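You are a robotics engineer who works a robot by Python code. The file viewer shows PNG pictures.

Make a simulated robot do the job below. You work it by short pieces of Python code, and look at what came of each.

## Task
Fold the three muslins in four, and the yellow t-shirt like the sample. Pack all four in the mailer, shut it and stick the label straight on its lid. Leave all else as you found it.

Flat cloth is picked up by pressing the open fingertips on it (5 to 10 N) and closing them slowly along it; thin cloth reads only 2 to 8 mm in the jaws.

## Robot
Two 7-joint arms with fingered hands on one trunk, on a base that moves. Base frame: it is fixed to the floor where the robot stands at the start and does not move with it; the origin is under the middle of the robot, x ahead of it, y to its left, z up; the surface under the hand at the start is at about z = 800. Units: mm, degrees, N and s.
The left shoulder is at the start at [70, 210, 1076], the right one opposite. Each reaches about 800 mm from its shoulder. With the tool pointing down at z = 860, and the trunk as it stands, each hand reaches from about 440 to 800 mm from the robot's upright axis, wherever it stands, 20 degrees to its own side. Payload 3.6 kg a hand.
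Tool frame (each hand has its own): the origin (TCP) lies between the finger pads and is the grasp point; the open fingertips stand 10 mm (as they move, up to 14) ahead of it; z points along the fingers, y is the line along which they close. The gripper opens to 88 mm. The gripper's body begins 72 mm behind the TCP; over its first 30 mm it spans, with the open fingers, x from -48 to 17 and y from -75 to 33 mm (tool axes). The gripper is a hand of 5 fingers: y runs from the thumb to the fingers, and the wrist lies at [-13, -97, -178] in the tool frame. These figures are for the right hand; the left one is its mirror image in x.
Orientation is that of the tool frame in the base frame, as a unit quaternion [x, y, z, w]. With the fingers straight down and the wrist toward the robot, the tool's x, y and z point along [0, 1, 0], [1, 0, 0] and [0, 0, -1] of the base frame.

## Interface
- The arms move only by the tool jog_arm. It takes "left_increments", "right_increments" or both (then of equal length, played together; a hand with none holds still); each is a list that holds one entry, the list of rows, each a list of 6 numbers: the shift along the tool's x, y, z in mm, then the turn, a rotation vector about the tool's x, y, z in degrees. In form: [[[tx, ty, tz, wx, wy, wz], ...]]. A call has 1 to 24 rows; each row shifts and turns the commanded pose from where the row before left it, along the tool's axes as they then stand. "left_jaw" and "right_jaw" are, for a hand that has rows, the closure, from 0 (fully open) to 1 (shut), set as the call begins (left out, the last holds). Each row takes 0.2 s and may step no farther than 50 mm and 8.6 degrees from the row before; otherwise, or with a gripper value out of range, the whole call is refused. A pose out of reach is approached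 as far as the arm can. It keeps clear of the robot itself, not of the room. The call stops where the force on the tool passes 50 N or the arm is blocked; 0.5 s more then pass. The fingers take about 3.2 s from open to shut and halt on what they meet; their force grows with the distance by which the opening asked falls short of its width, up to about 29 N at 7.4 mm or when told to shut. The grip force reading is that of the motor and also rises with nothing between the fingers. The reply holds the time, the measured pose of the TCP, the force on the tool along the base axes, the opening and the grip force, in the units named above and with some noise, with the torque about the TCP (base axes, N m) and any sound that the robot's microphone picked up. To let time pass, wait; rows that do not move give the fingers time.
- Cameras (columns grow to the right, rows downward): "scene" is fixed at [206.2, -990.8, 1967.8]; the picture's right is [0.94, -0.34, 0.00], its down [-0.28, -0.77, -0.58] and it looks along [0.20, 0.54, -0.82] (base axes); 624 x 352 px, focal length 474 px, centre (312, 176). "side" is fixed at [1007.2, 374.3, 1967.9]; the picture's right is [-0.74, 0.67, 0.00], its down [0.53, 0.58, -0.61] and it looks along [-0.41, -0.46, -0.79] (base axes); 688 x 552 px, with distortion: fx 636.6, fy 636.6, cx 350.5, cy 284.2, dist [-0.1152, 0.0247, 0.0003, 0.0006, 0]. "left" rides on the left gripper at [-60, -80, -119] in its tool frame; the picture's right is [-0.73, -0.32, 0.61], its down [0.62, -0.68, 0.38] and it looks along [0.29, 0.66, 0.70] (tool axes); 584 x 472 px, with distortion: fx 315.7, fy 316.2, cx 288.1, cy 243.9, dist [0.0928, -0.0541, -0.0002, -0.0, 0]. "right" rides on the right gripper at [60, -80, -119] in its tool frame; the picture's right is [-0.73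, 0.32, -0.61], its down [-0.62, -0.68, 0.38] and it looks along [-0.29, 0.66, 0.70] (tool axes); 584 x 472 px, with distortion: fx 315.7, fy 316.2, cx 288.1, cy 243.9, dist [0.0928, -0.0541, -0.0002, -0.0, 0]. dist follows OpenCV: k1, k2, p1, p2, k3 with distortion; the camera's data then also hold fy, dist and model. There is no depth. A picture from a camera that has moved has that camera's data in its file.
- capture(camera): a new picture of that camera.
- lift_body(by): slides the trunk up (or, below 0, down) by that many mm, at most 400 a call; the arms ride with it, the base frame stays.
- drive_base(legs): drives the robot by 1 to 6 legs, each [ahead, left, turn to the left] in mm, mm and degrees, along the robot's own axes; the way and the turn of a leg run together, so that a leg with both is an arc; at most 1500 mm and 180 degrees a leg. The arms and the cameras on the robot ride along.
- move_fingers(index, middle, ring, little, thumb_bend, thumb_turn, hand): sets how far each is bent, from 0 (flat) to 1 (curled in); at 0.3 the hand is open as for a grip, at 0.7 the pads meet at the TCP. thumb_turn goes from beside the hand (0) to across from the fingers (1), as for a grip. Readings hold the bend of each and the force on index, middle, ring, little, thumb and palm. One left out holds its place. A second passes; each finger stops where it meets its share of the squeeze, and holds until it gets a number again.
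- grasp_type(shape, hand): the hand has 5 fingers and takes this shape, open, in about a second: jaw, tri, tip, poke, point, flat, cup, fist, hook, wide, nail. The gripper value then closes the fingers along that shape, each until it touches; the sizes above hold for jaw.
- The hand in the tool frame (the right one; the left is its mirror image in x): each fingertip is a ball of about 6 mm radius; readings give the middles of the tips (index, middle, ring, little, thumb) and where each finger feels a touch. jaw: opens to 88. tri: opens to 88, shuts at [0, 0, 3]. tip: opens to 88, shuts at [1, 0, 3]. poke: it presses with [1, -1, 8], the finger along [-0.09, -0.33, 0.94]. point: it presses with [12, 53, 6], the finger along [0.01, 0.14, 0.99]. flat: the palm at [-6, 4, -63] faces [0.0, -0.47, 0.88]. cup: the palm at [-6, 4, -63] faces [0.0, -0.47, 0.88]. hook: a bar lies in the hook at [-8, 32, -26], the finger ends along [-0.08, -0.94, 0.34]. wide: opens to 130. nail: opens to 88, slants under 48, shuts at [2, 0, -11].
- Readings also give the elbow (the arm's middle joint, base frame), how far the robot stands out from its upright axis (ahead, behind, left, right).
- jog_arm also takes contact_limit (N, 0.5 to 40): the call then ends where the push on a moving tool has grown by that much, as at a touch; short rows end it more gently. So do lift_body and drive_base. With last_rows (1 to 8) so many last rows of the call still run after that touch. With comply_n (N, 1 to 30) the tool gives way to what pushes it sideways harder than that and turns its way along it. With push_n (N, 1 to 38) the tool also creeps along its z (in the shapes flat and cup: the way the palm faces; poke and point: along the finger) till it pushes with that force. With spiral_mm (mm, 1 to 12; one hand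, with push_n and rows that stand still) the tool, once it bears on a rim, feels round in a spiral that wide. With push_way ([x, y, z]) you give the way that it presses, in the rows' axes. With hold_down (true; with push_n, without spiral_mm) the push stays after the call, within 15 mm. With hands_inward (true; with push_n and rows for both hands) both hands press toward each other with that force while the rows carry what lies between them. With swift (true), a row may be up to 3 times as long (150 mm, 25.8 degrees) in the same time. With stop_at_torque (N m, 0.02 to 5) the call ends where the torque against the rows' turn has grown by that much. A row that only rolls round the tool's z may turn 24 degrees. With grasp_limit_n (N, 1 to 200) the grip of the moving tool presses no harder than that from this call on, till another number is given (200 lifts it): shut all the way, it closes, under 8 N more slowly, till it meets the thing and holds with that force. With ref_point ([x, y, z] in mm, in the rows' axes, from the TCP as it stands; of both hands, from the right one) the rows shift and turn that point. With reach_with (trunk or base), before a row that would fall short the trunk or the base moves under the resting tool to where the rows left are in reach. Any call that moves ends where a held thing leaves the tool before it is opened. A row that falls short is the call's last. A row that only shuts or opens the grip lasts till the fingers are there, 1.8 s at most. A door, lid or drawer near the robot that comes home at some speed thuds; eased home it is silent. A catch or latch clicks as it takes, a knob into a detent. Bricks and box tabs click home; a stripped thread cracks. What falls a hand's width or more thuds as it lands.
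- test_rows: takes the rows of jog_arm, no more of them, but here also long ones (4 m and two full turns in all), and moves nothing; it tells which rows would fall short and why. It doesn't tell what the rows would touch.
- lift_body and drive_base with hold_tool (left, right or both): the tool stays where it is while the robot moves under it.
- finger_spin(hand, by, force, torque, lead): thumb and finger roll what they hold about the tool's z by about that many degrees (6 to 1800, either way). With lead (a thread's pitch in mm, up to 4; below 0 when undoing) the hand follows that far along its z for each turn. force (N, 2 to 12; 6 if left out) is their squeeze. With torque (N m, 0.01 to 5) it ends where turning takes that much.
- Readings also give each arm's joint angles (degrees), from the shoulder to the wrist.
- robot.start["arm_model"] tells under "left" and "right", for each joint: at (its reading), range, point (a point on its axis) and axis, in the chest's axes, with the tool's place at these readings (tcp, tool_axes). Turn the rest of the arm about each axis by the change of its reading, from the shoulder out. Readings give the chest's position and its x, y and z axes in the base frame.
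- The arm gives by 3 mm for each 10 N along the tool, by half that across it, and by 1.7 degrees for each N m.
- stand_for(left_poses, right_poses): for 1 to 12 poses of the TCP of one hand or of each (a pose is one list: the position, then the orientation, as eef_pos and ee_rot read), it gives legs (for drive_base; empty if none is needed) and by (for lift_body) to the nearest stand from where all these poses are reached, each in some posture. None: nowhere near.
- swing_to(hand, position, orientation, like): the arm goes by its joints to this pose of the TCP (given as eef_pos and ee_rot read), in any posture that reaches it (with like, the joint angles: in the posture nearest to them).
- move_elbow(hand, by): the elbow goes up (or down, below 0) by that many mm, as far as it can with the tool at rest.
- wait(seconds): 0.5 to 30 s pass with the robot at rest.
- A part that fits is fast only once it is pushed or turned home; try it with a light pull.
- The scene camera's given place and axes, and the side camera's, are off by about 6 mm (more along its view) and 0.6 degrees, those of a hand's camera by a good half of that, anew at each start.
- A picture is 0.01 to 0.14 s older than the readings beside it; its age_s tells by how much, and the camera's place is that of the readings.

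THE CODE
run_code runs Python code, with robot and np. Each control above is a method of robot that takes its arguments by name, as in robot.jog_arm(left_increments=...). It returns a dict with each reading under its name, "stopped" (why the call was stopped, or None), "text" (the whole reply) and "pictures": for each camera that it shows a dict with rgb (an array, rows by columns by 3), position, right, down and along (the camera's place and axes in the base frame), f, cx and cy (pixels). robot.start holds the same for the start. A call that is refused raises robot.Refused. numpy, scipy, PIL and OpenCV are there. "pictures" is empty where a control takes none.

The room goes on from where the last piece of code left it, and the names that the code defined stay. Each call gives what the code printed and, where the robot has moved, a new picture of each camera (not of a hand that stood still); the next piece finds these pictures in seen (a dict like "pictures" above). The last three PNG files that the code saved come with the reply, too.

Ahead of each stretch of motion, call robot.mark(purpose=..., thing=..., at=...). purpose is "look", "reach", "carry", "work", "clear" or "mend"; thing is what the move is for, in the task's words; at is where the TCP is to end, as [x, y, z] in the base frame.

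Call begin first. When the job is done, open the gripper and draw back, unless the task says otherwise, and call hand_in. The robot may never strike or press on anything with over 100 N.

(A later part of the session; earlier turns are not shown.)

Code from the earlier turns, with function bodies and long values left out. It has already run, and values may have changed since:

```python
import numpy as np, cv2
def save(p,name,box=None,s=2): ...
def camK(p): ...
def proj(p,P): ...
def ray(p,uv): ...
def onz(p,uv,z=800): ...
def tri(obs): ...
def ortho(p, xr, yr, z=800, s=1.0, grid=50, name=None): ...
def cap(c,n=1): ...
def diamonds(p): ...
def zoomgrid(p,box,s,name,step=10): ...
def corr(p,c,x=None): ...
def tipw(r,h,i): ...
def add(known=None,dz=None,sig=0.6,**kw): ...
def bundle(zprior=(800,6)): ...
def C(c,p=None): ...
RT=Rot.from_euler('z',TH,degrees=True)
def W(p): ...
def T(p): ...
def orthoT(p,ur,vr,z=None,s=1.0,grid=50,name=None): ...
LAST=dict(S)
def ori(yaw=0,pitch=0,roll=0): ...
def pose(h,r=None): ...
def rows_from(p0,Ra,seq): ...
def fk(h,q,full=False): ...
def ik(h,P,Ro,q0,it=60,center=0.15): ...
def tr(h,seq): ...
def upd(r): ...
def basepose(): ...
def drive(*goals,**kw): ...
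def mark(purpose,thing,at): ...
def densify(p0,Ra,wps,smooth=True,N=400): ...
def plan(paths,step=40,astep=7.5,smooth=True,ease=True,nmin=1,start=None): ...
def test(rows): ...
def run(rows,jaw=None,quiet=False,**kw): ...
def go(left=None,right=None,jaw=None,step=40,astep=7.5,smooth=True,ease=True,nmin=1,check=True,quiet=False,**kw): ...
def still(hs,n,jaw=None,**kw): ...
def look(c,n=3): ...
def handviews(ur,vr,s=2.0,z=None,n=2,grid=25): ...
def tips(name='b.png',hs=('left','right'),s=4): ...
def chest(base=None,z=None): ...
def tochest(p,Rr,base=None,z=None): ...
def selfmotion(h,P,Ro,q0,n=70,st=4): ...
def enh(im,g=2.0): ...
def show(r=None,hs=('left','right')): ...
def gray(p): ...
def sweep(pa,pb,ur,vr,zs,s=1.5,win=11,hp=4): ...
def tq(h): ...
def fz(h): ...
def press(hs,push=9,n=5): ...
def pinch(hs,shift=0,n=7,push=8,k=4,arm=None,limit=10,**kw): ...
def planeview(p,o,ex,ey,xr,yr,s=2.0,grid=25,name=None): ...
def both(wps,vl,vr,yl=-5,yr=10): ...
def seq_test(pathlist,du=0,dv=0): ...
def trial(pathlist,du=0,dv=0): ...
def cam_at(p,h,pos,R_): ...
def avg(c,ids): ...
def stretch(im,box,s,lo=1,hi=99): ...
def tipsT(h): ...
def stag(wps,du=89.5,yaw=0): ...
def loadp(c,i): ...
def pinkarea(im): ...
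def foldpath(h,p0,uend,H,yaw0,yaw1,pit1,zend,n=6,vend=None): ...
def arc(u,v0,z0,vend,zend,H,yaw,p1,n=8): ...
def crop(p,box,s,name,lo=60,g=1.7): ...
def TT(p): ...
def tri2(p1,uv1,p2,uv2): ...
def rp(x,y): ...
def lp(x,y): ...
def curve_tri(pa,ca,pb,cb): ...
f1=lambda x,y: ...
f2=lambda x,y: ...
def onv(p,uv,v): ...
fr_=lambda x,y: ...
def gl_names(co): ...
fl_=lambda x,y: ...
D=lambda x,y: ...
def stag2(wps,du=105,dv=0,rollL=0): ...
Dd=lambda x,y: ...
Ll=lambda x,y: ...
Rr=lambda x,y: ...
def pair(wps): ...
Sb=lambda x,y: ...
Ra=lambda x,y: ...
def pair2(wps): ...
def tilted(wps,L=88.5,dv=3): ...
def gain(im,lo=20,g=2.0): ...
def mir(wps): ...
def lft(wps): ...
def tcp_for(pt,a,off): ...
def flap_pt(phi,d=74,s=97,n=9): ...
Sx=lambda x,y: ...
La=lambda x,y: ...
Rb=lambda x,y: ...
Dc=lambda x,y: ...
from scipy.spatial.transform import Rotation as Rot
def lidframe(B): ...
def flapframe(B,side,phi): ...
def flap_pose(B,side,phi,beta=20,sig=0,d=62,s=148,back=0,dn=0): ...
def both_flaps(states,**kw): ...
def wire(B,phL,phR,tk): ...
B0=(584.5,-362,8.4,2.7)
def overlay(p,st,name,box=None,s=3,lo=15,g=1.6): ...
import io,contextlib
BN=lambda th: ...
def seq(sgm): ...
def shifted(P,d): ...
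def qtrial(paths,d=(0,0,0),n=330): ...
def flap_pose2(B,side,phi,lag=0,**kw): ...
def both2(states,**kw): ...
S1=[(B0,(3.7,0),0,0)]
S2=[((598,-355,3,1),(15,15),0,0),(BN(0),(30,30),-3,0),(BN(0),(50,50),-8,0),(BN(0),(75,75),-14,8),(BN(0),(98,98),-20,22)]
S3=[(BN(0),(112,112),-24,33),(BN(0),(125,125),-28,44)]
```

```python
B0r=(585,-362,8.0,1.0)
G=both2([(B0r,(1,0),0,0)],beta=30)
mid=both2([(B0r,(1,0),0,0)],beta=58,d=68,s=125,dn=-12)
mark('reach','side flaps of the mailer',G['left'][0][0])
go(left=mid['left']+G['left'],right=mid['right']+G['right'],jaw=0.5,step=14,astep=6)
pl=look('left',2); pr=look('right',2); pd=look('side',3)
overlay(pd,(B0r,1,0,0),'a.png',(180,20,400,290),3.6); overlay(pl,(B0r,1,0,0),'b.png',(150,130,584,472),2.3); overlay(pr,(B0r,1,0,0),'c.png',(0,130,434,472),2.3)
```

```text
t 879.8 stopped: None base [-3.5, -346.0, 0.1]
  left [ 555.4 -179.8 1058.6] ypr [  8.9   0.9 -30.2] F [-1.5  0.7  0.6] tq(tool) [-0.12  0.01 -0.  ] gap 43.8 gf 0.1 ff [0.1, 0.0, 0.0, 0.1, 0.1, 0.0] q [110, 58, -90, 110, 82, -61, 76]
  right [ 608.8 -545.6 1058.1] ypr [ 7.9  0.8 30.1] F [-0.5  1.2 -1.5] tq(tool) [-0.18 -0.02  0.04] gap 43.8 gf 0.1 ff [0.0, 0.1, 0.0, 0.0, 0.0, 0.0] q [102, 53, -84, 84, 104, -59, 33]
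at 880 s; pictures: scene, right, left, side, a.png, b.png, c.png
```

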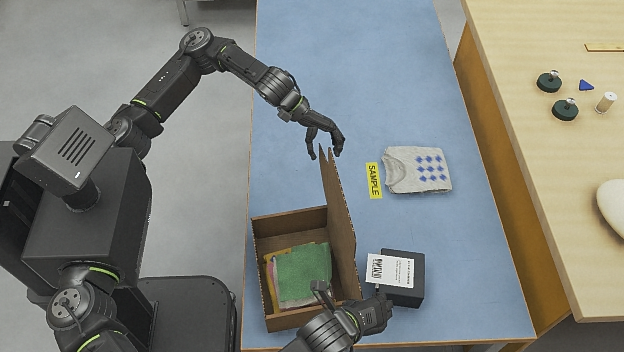

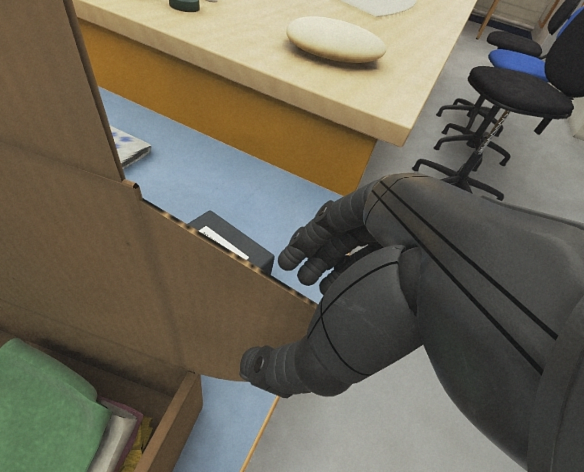

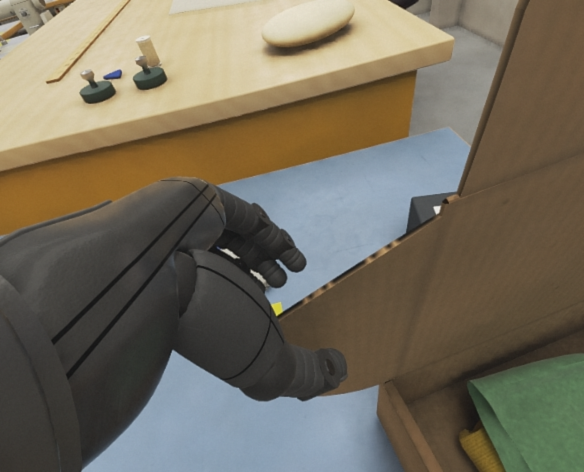

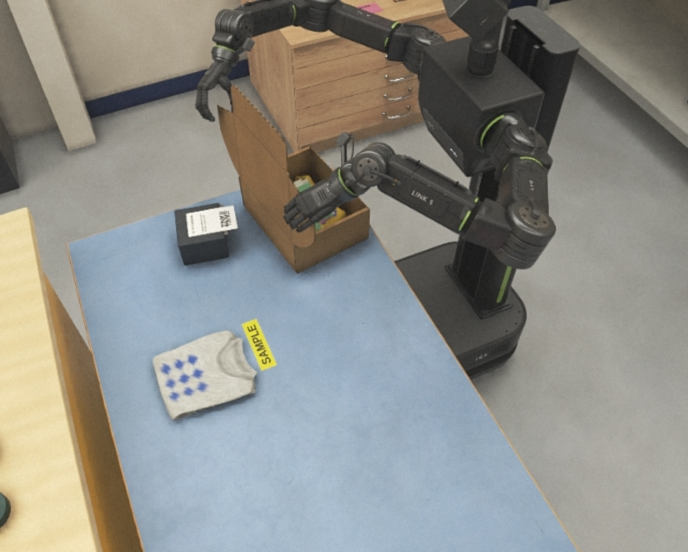

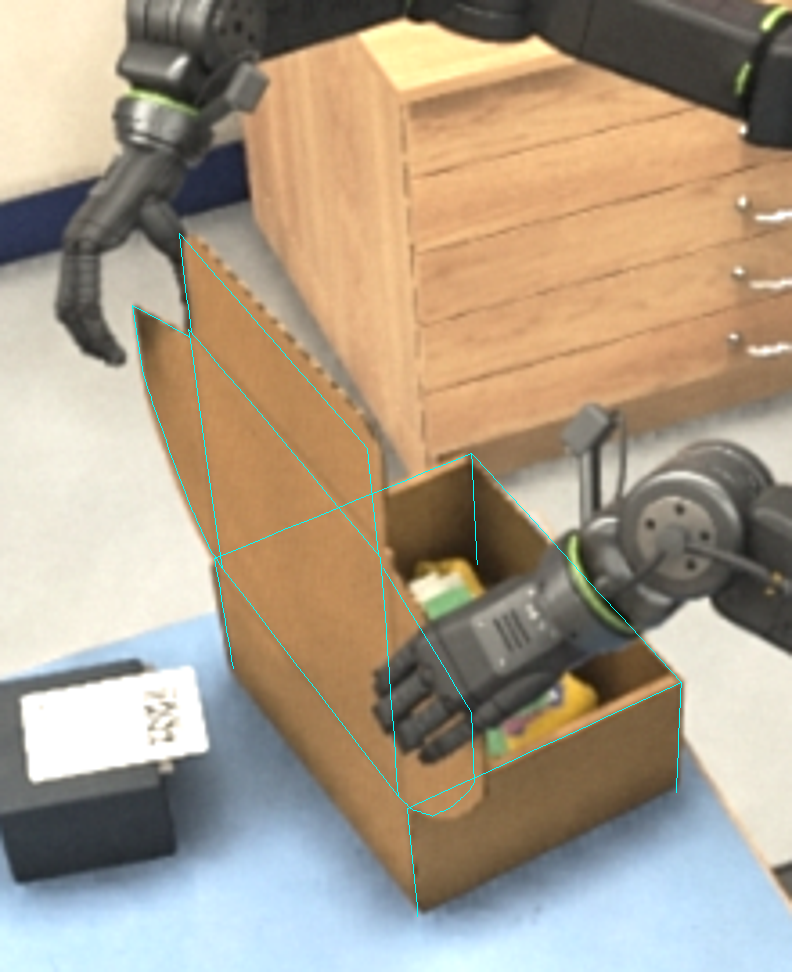

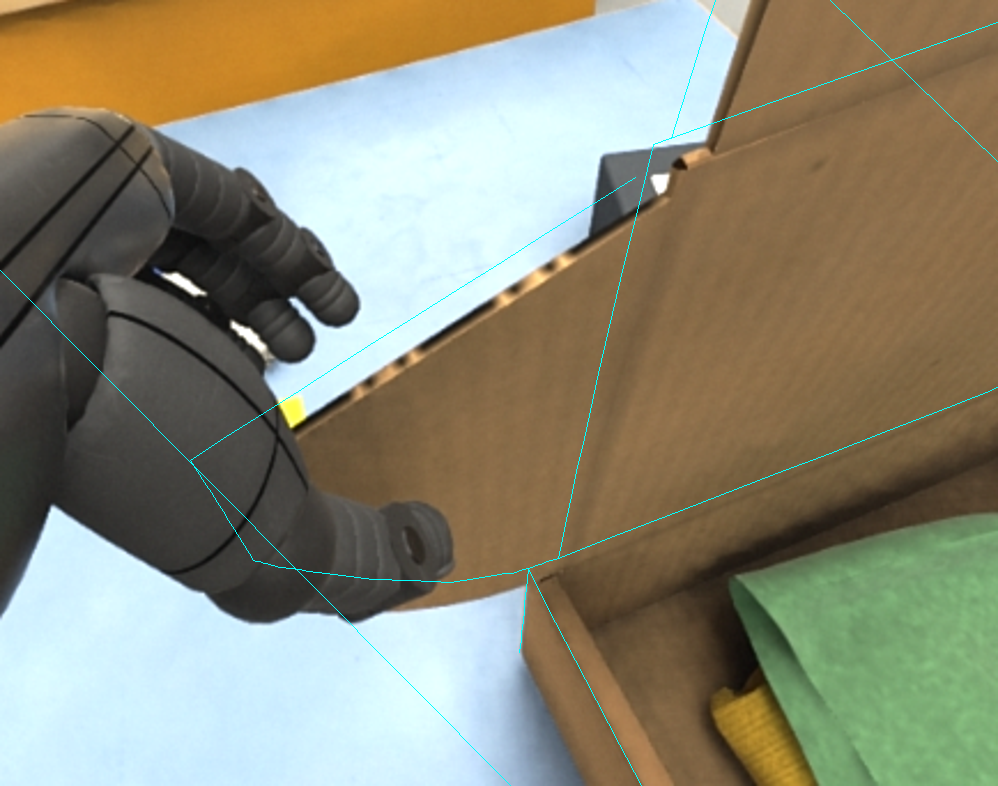

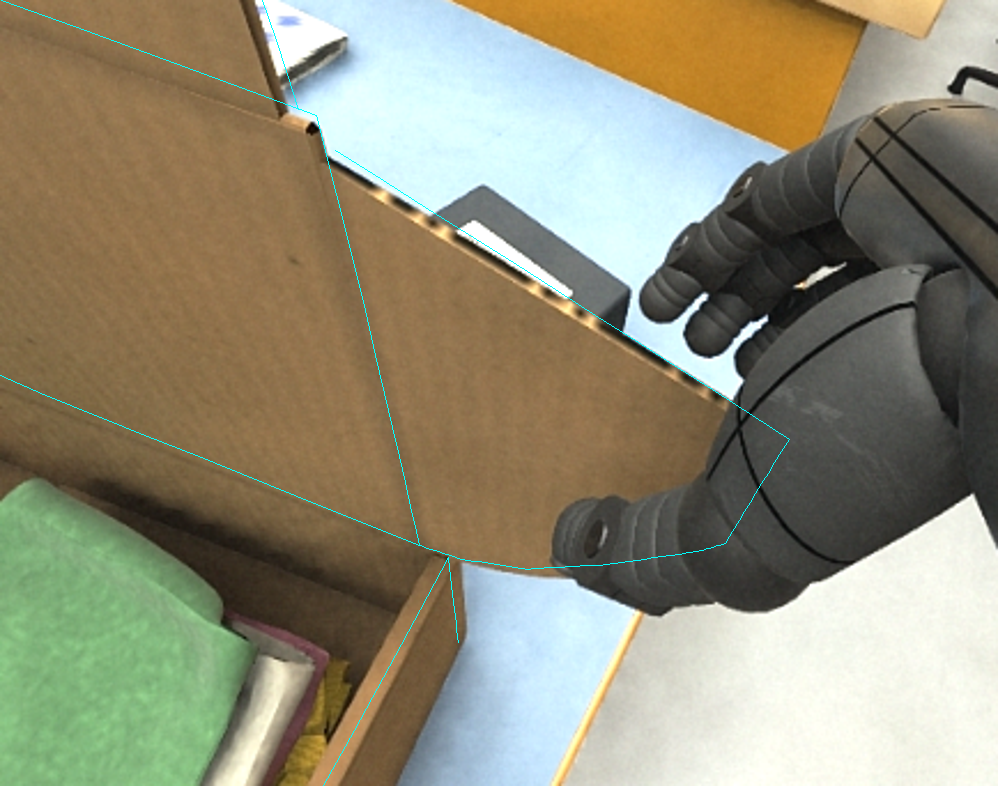

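```python
G=both2([((585,-362,8.2,2.2),(3,0),0,0)],beta=30)
go(**G,jaw=1,nmin=9,grasp_limit_n=10)
mark('work','side flaps of the mailer',[558,-188,1059])
go(**both2(S2[:3],beta=30),step=10,astep=5)
pl=look('left',2); pr=look('right',2); pd=look('side',3); ps=look('scene',3)
st=(BN(0),50,50,0)
overlay(pd,st,'a.png',(180,20,400,290),3.6); overlay(ps,st,'b.png',(230,110,440,345),4); overlay(pl,st,'c.png',(150,60,584,472),2.2)
```

```text
t 882.2 stopped: None base [-3.5, -346.0, 0.1]
  left [ 549.6 -180.5 1058.6] ypr [ 11.5   2.6 -30. ] F [-1.1 -0.9  2.1] tq(tool) [-0.14  0.14 -0.03] gap 0.0 gf 10.4 ff [6.8, 1.3, 1.3, 0.6, 9.6, 0.0] q [110, 59, -90, 113, 77, -62, 81]
  right [ 606.2 -545.  1058. ] ypr [ 8.5  2.3 29.8] F [-0.9  1.4 -2. ] tq(tool) [-0.27  0.06 -0.01] gap 0.0 gf 10.6 ff [5.2, 1.8, 2.8, 0.0, 9.8, 0.1] q [102, 54, -84, 86, 103, -58, 33]
t 885.3 stopped: None base [-3.5, -346.0, 0.1]
  left [ 556.8 -185.8 1060.5] ypr [ 45.9  -6.9 -30.3] F [-3.3  4.8  5.8] tq(tool) [-0.1   0.13  0.06] gap 0.0 gf 10.2 ff [5.0, 3.9, 3.6, 0.1, 10.6, 0.0] q [126, 46, -107, 111, 77, -76, 123]
  right [ 556.8 -512.5 1061.3] ypr [-46.1  -6.6  30.5] F [ 0.2 -1.8  2.8] tq(tool) [-0.17  0.01  0.06] gap 0.0 gf 10.2 ff [8.1, 2.3, 1.4, 0.0, 9.0, 0.0] q [126, 48, -107, 111, 76, -76, 122]
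at 885 s; pictures: scene, right, left, side, a.png, b.png, c.png
```

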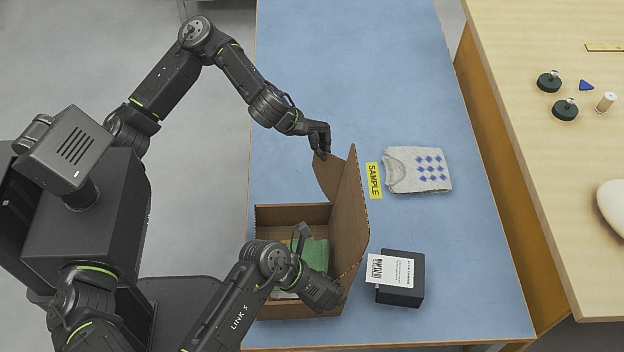

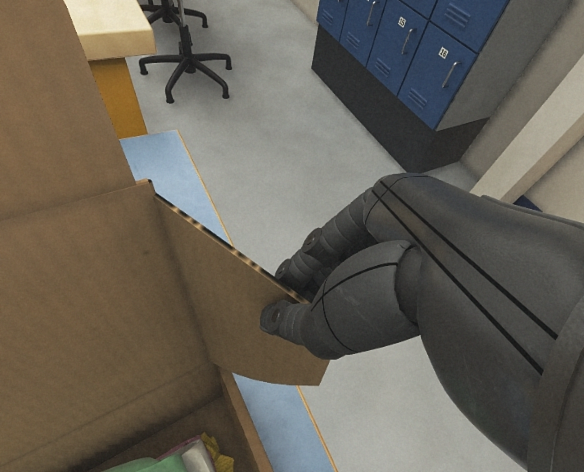

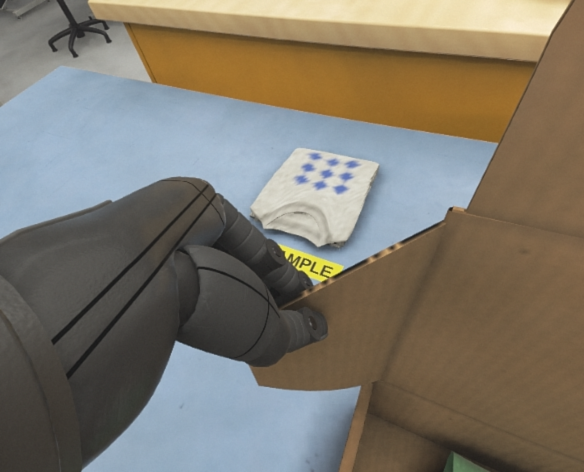

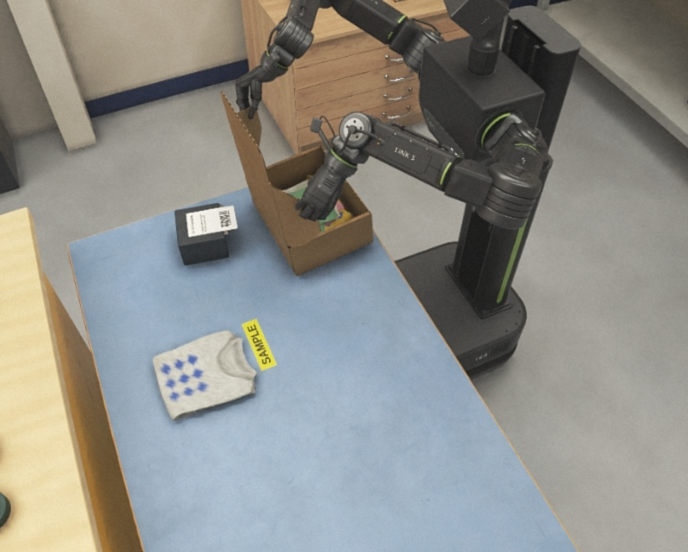

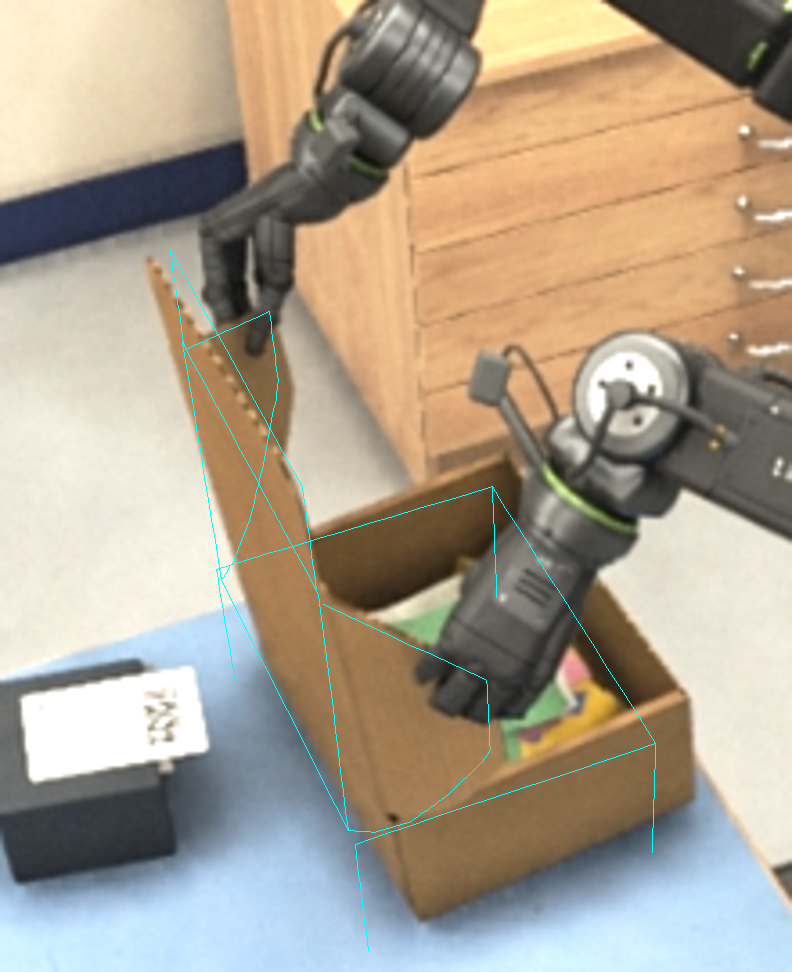

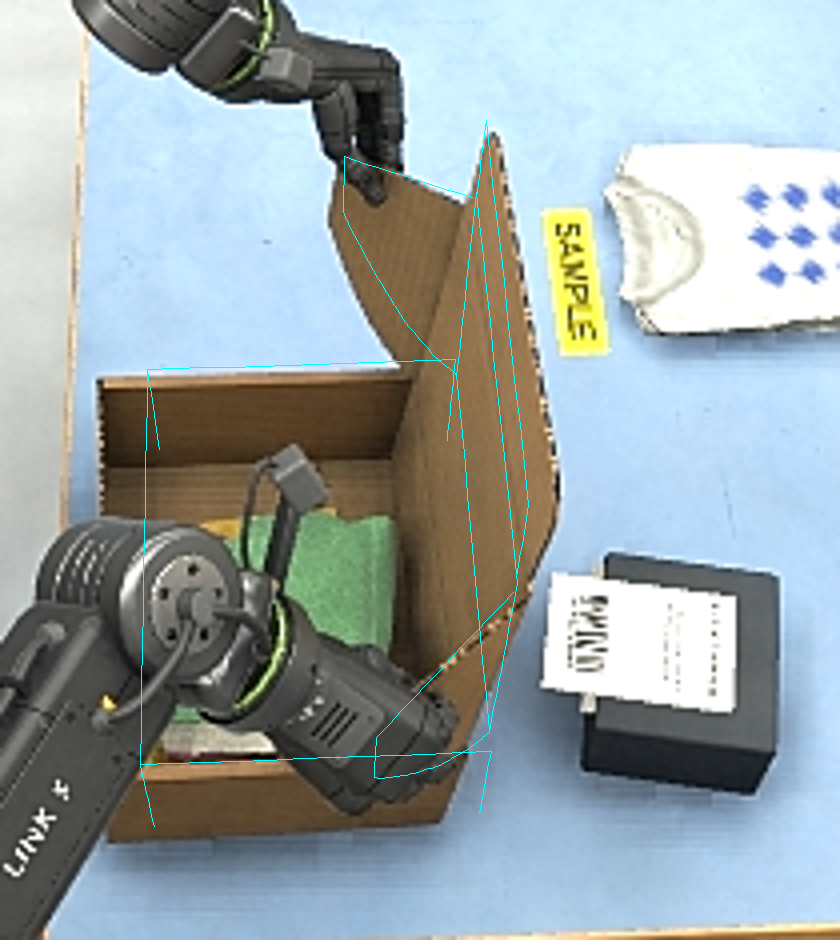

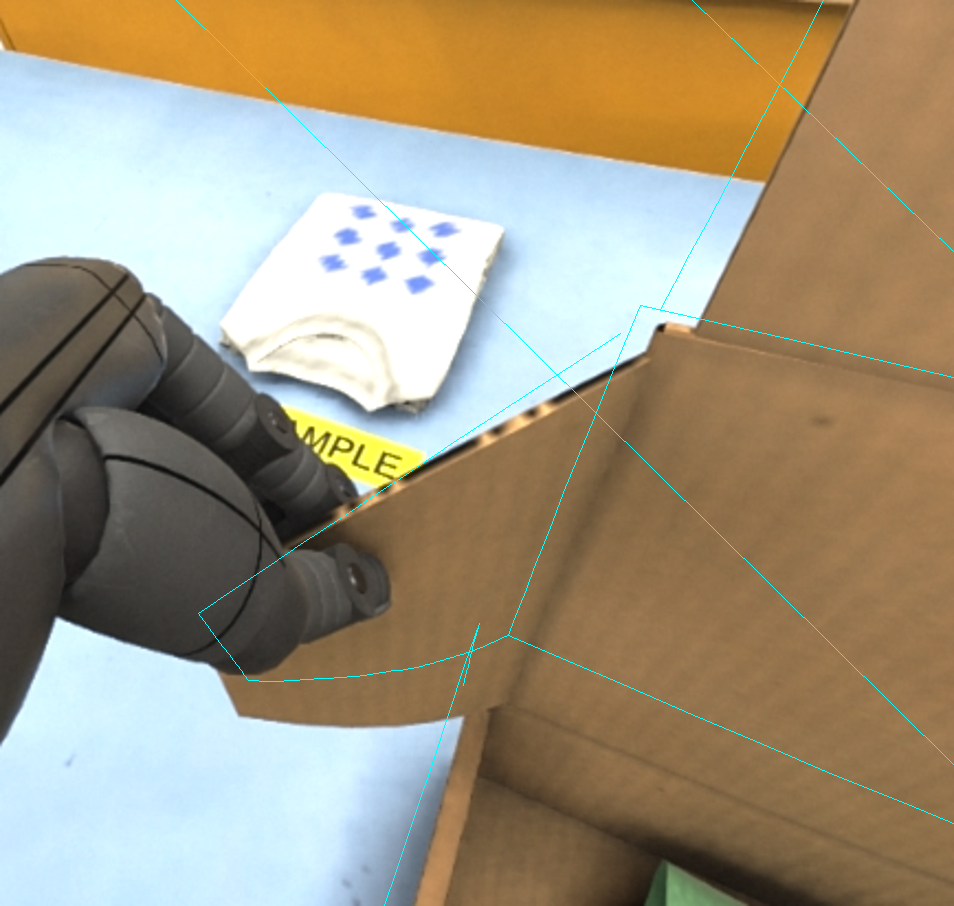

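```python
from scipy.optimize import least_squares
DUST=[(0,0),(17,4),(42,22),(67,52),(94,88),(94,156),(2,190)]
TL=75
def mpts(x):
    B=tuple(x[:4]); o,ex,es,en=lidframe(B); P={}
    eu=Rot.from_euler('z',B[2],degrees=True).apply([1,0,0]); up=np.array([0,0,1.])
    k=np.radians(x[6]); et=np.cos(k)*es-np.sin(k)*en
    for n,sd,ph in (('L',1,x[4]),('R',-1,x[5])):
        f,ed,_,m=flapframe(B,sd,ph)
        P['h'+n]=f; P['top'+n]=o+sd*123.5*ex+196.5*es; P['fc'+n]=f+94*ed+156*es; P['fl'+n]=f+94*ed+88*es
        P['tk'+n]=o+196.5*es+sd*115*ex+TL*et
        P['F'+n]=o+sd*133*ex-201.5*eu; P['B'+n]=o+sd*133*ex; P['Fb'+n]=P['F'+n]-106*up; P['Bb'+n]=P['B'+n]-106*up
    return P
def fit(obs,x0,wp=0.02):
    def res(x):
        P=mpts(x); r=[]
        for p,box,s,D in obs:
            for n,q in D.items():
                X=RT.apply(P[n]); uv=np.asarray(proj(p,X[None]))[0]; dist=np.linalg.norm(X-np.array(p['position']))
                r+=list((uv-(np.array(q)/s+box[:2]-0.5))*dist/p['f'])
        return np.r_[r,wp*(x-np.array(x0))]
    s=least_squares(res,np.array(x0,float),loss='soft_l1',f_scale=2); print('fit',s.x.round(1),'rms mm',np.sqrt(np.mean(s.fun**2)).round(1)); return s.x
def st_of(x): return (tuple(x[:4]),x[4],x[5],x[6])
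def pinch_in_flap(x):
    out={}
    for h,sd,ph in (('left',1,x[4]),('right',-1,x[5])):
        p,r=pose(h); c=np.array(p)+3*r.apply([0,0,1]); f,ed,es,m=flapframe(tuple(x[:4]),sd,ph)
        out[h]=np.array([(c-f)@ed,(c-f)@es,(c-f)@m]).round(1)
    return out
X=fit([(ps,(230,110),4,{'FL':(97,379),'tkL':(493,132),'tkR':(560,490),'topL':(467,203),'flL':(329,222),'FbR':(108,842),'BbR':(440,822)}),
       (pd,(180,20),3.6,{'FL':(690,693),'BL':(397,823),'BbL':(420,918),'tkR':(150,258),'tkL':(283,465),'topL':(322,600),'FR':(510,455),'flR':(293,390)}),
       (pl,(150,60),2.2,{'topL':(660,327),'flL':(240,715),'hL':(500,705)}),
       (pr,(0,0),1,{'topR':(150,180),'flR':(318,385),'hR':(216,365)})],(578,-356,0,-11,50,50,0))
print(pinch_in_flap(X))
overlay(pd,st_of(X),'a.png',(180,20,400,290),3.6); overlay(ps,st_of(X),'b.png',(230,110,440,345),4)
```

```text
fit [ 579.5 -355.9    1.9   -8.3   41.9   56.7    3. ] rms mm 4.5
{'left': array([ 61.2, 146. ,   4. ]), 'right': array([ 58.7, 145.3,   1.3])}
at 885 s; pictures: a.png, b.png
```

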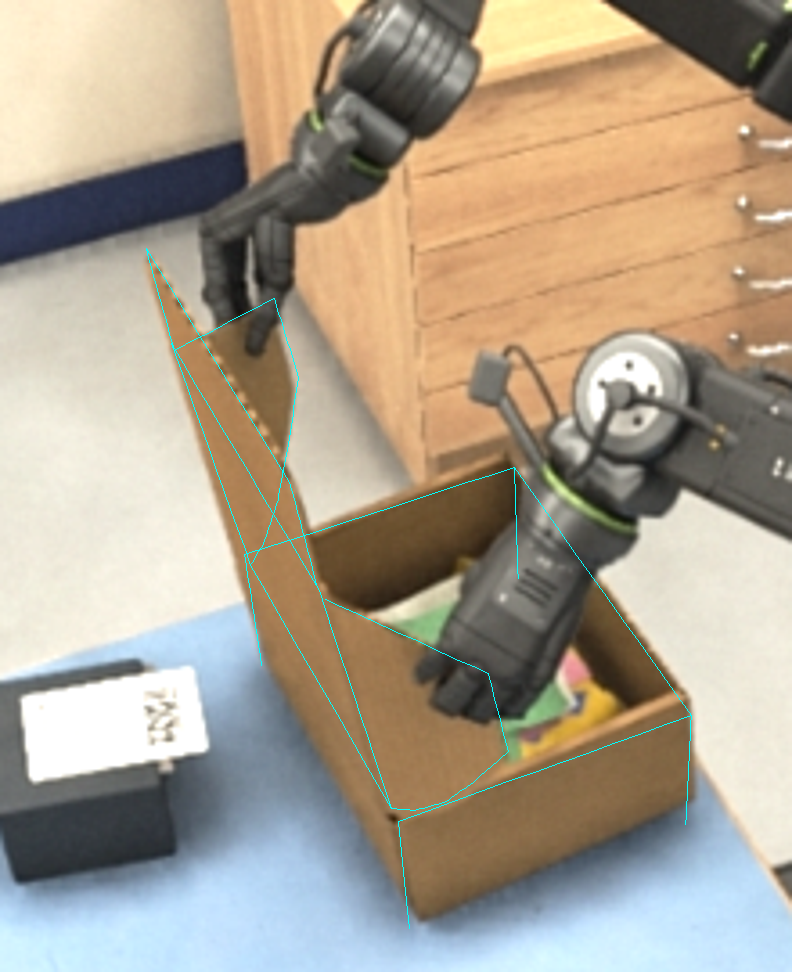

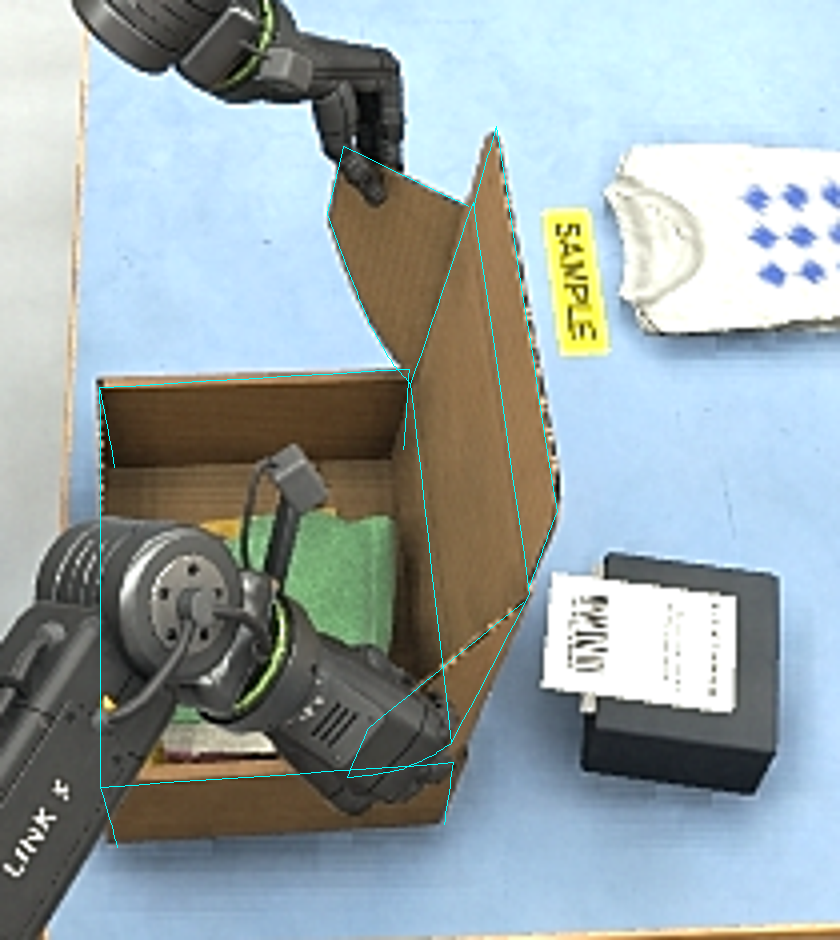

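```python
rows={h:[[0,-1.5,0,0,0,0]]*5+[[0]*6]*2 for h in ('left','right')}
r=run(rows,jaw=0.75)
pl=look('left',2); pr=look('right',2); pd=look('side',3); ps=look('scene',3)
overlay(pd,st_of(X),'a.png',(180,20,400,290),3.6); overlay(ps,st_of(X),'b.png',(230,110,440,345),4)
```

```text
t 887.5 stopped: None base [-3.5, -346.0, 0.1]
  left [ 552.5 -193.2 1059.5] ypr [ 45.9  -7.  -30.3] F [-1.  -0.3  1.5] tq(tool) [-0.13  0.07 -0.05] gap 22.0 gf 0.1 ff [0.0, 0.1, 0.0, 0.1, 0.0, 0.1] q [133, 44, -117, 112, 80, -71, 126]
  right [ 552.4 -507.  1060.3] ypr [-45.9  -6.7  30.3] F [-0.5 -0.4 -1.4] tq(tool) [-0.12  0.17 -0.05] gap 22.4 gf 0.0 ff [0.1, 0.1, 0.0, 0.6, 0.0, 0.0] q [133, 46, -117, 112, 80, -71, 124]
at 887 s; pictures: scene, right, left, side, a.png, b.png
```

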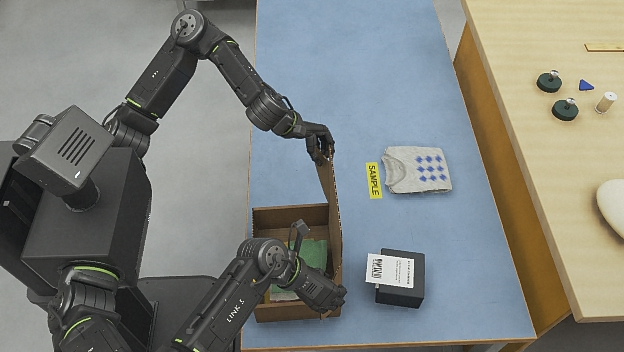

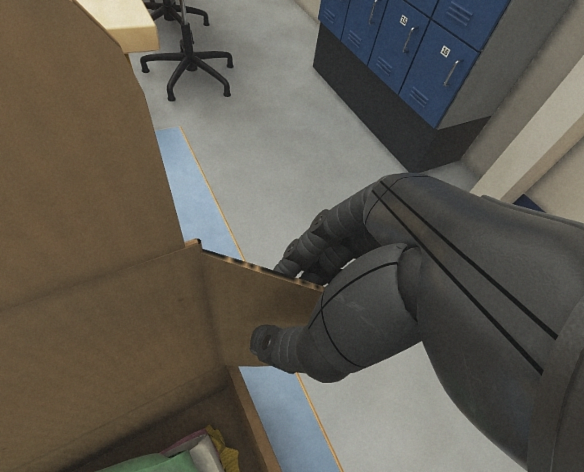

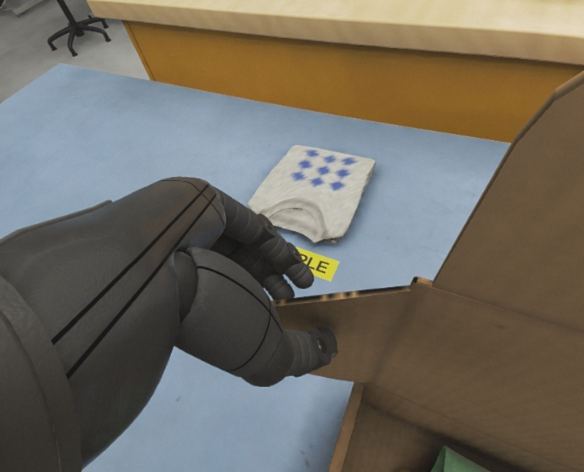

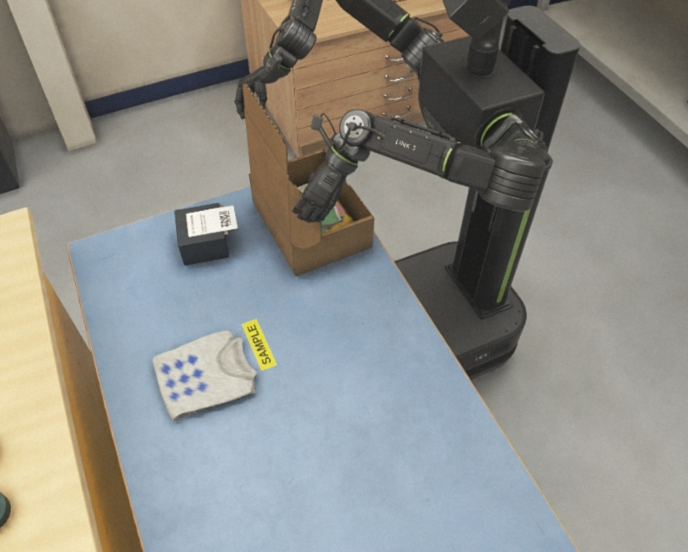

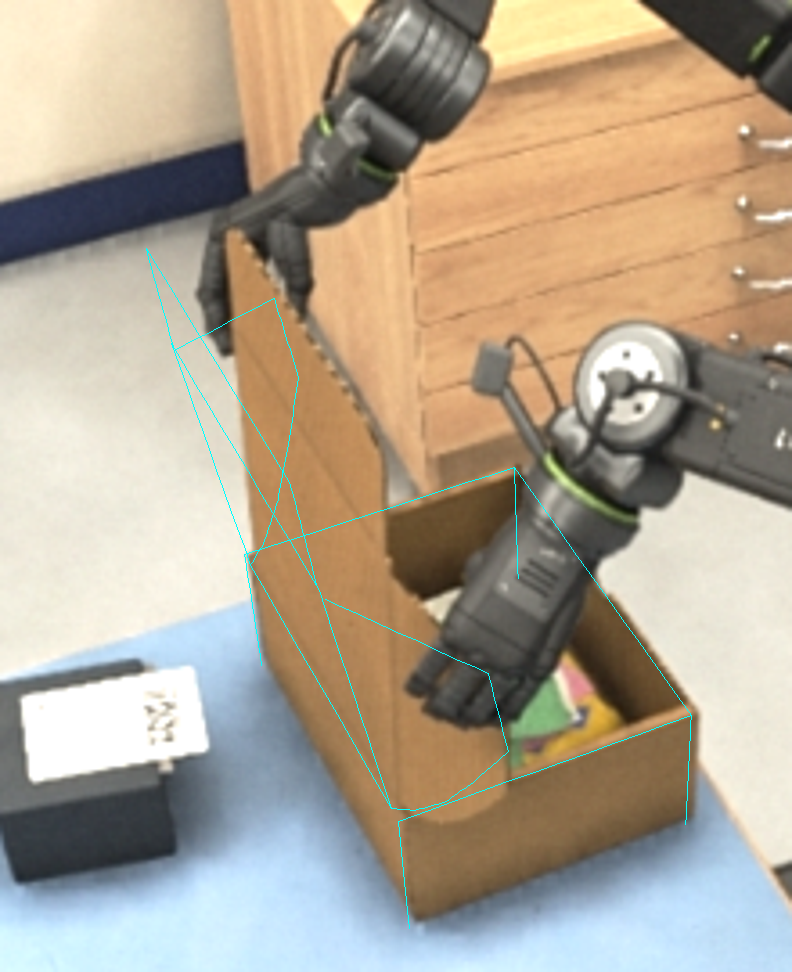

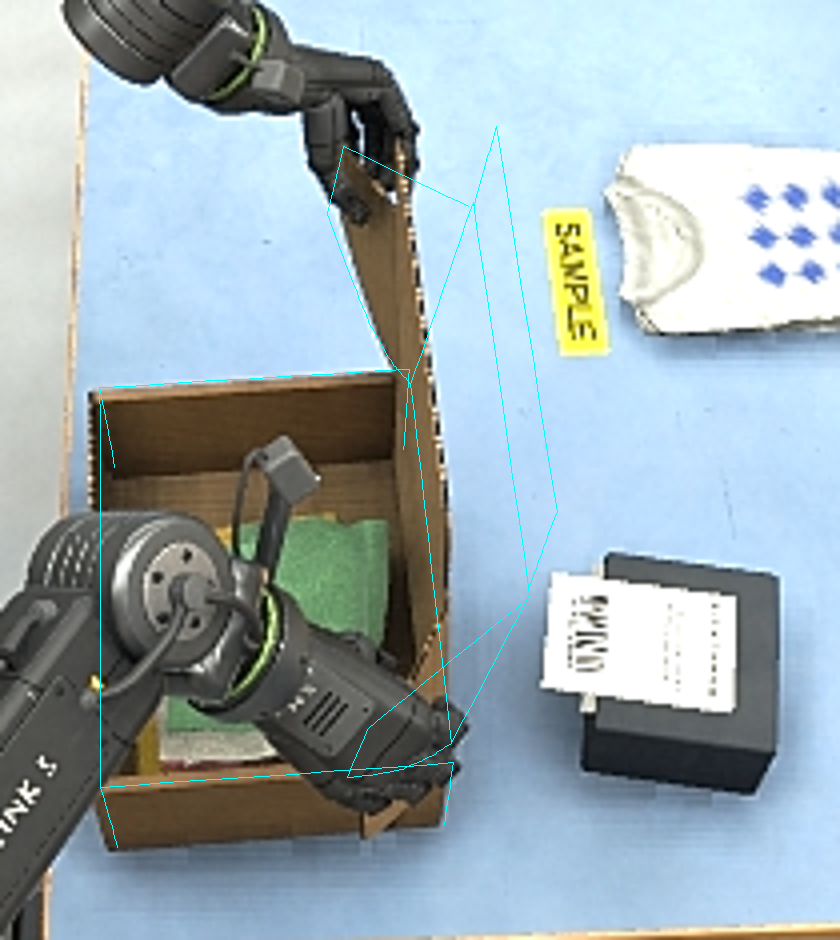

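```python
X=fit([(ps,(230,110),4,{'FL':(90,392),'tkL':(402,140),'fcL':(338,145),'flR':(362,838),'FbR':(106,851),'BbR':(441,824)}),
       (pd,(180,20),3.6,{'FL':(697,711),'BbL':(417,920),'tkR':(230,232),'tkL':(380,448),'topL':(390,560),'FR':(520,467),'flL':(505,803)}),
       (pl,(0,0),1,{'topL':(414,279),'hL':(367,381)}),
       (pr,(0,0),1,{'topR':(197,240),'hR':(226,365)})],(575,-356,2,4,15,28,0))
print(pinch_in_flap(X))
overlay(pd,st_of(X),'a.png',(180,20,400,290),3.6); overlay(pl,st_of(X),'b.png',(150,100,584,472),2.2); overlay(pr,st_of(X),'c.png',(0,100,434,472),2.2)
```

```text
fit [ 5.740e+02 -3.574e+02  1.900e+00  2.300e+00  1.840e+01  3.280e+01
 -2.000e-01] rms mm 2.7
{'left': array([ 43.1, 149.4,   4.4]), 'right': array([ 32.7, 150.6,  -2.1])}
at 887 s; pictures: a.png, b.png, c.png
```

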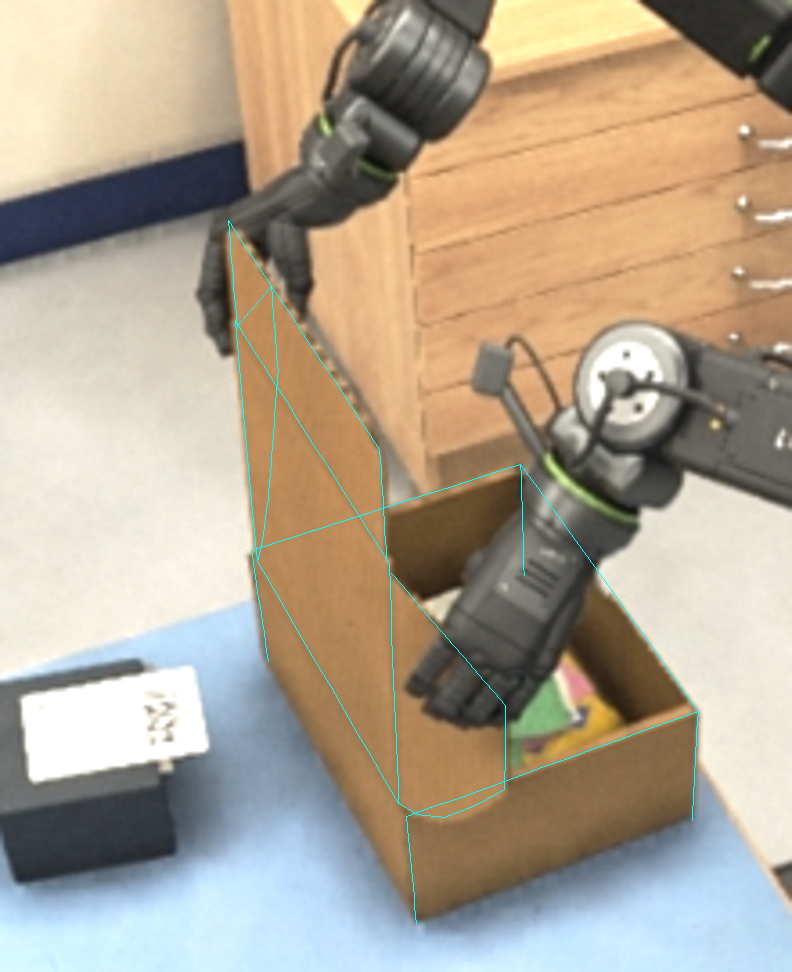

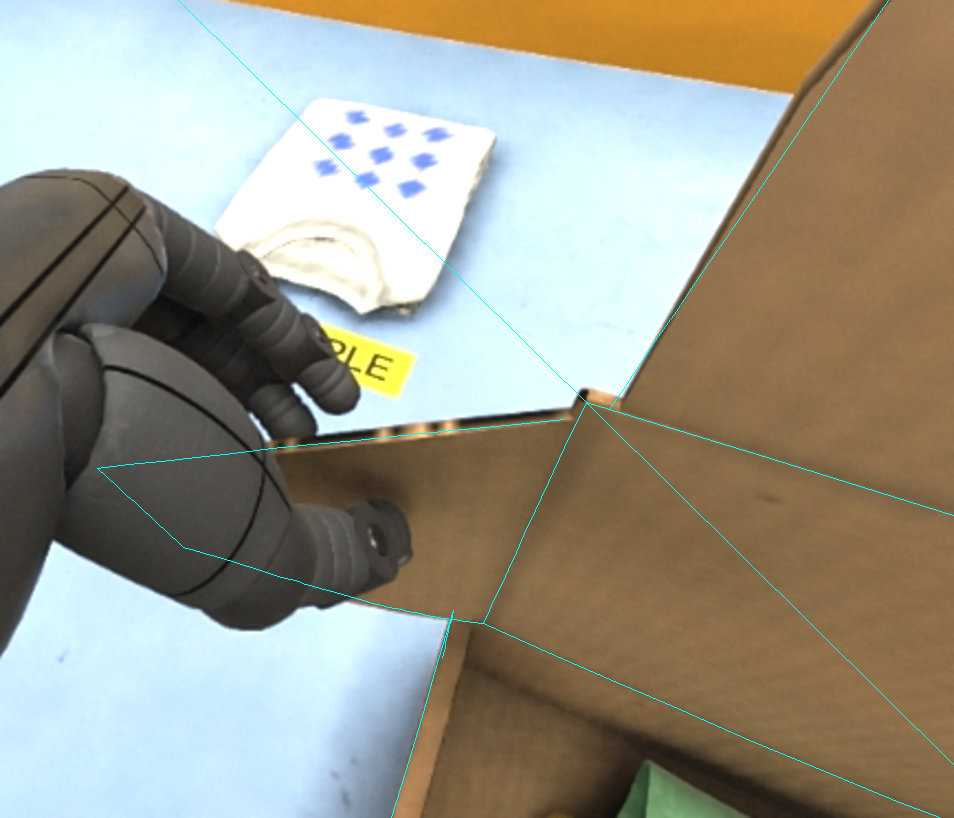

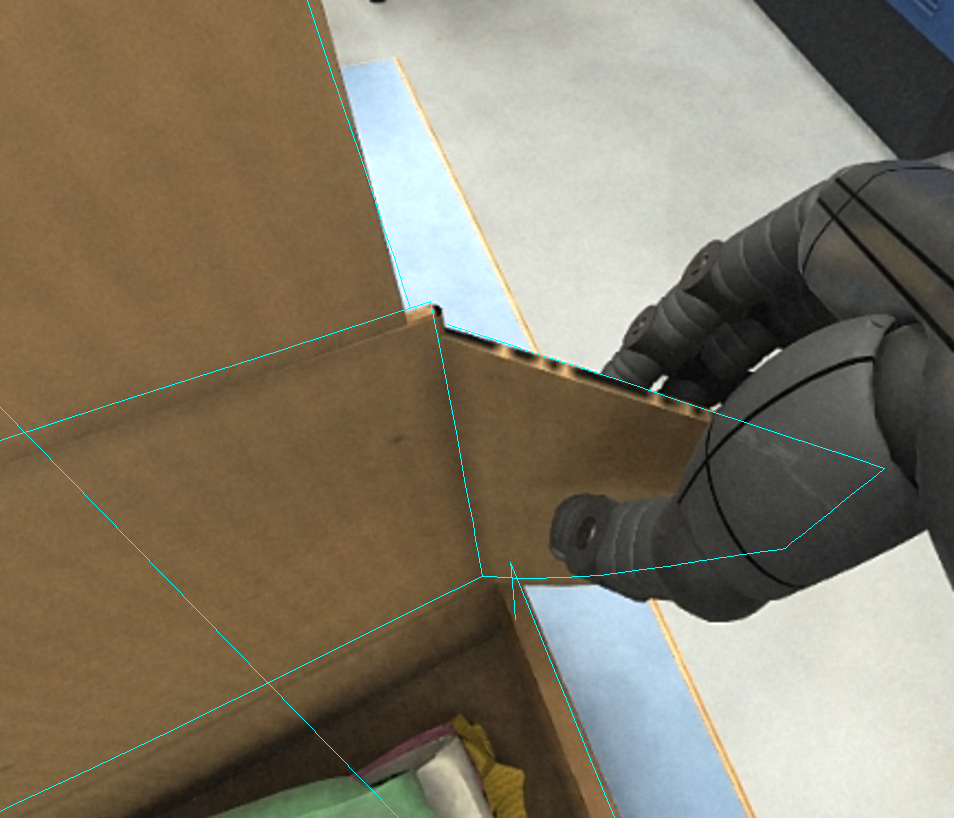

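```python
Bq=(574,-357.4,1.9,2.3)
G=both2([(Bq,(18,31),0,0)],beta=30,d=64,s=146)
mark('reach','side flaps of the mailer',G['left'][0][0])
go(**G,step=9,astep=5,quiet=True)
still(['left','right'],6,jaw=1,grasp_limit_n=9)
S=[((574,-357,1.5,2),(35,42),0,0),((574,-357,1,2),(55,58),-3,0),((574,-357,0.5,2),(76,77),-11,8),((574,-357,0,2),(93,93),-18,18)]
P=both2(S,beta=30,d=64,s=146)
mark('work','side flaps of the mailer',P['left'][-1][0])
go(**P,step=10,astep=5)
pl=look('left',2); pr=look('right',2); pd=look('side',3); ps=look('scene',3)
st=(S[-1][0],93,93,0)
overlay(pd,st,'a.png',(180,20,400,290),3.6); overlay(ps,st,'b.png',(230,110,440,345),4); overlay(pl,st,'c.png',(150,60,584,472),2.2)
```

```text
t 892.2 stopped: None base [-3.5, -346.0, 0.1]
  left [ 542.5 -174.5 1055.6] ypr [ 19.8   2.2 -30.8] F [-1.2 -0.5  1. ] tq(tool) [-0.21  0.06 -0.04] gap 0.0 gf 9.3 ff [7.5, 1.2, 1.1, 0.0, 9.7, 0.1] q [132, 57, -117, 117, 76, -55, 97]
  right [ 540.3 -535.8 1054.9] ypr [-29.6   1.7  31.1] F [-0.8  1.1 -0.4] tq(tool) [-0.22 -0.07  0.11] gap 0.0 gf 9.1 ff [5.6, 1.4, 1.4, 0.1, 8.2, 0.0] q [133, 58, -117, 119, 72, -62, 107]
t 895.3 stopped: None base [-3.5, -346.0, 0.1]
  left [ 503.1 -235.  1054.3] ypr [ 65.9 -13.8 -32.9] F [-0.6  5.5  3.2] tq(tool) [-0.49  0.03 -0.13] gap 0.0 gf 9.0 ff [18.2, 1.6, 0.1, 0.1, 13.0, 0.0] q [145, 30, -125, 118, 92, -72, 159]
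  right [ 503.  -478.  1055.2] ypr [-65.5 -14.1  33.3] F [-1.7 -4.8  1.2] tq(tool) [-0.35  0.12  0.09] gap 0.3 gf 8.8 ff [14.3, 1.8, 0.0, 0.0, 9.9, 0.0] q [146, 36, -126, 120, 90, -72, 156]
at 895 s; pictures: scene, right, left, side, a.png, b.png, c.png
```

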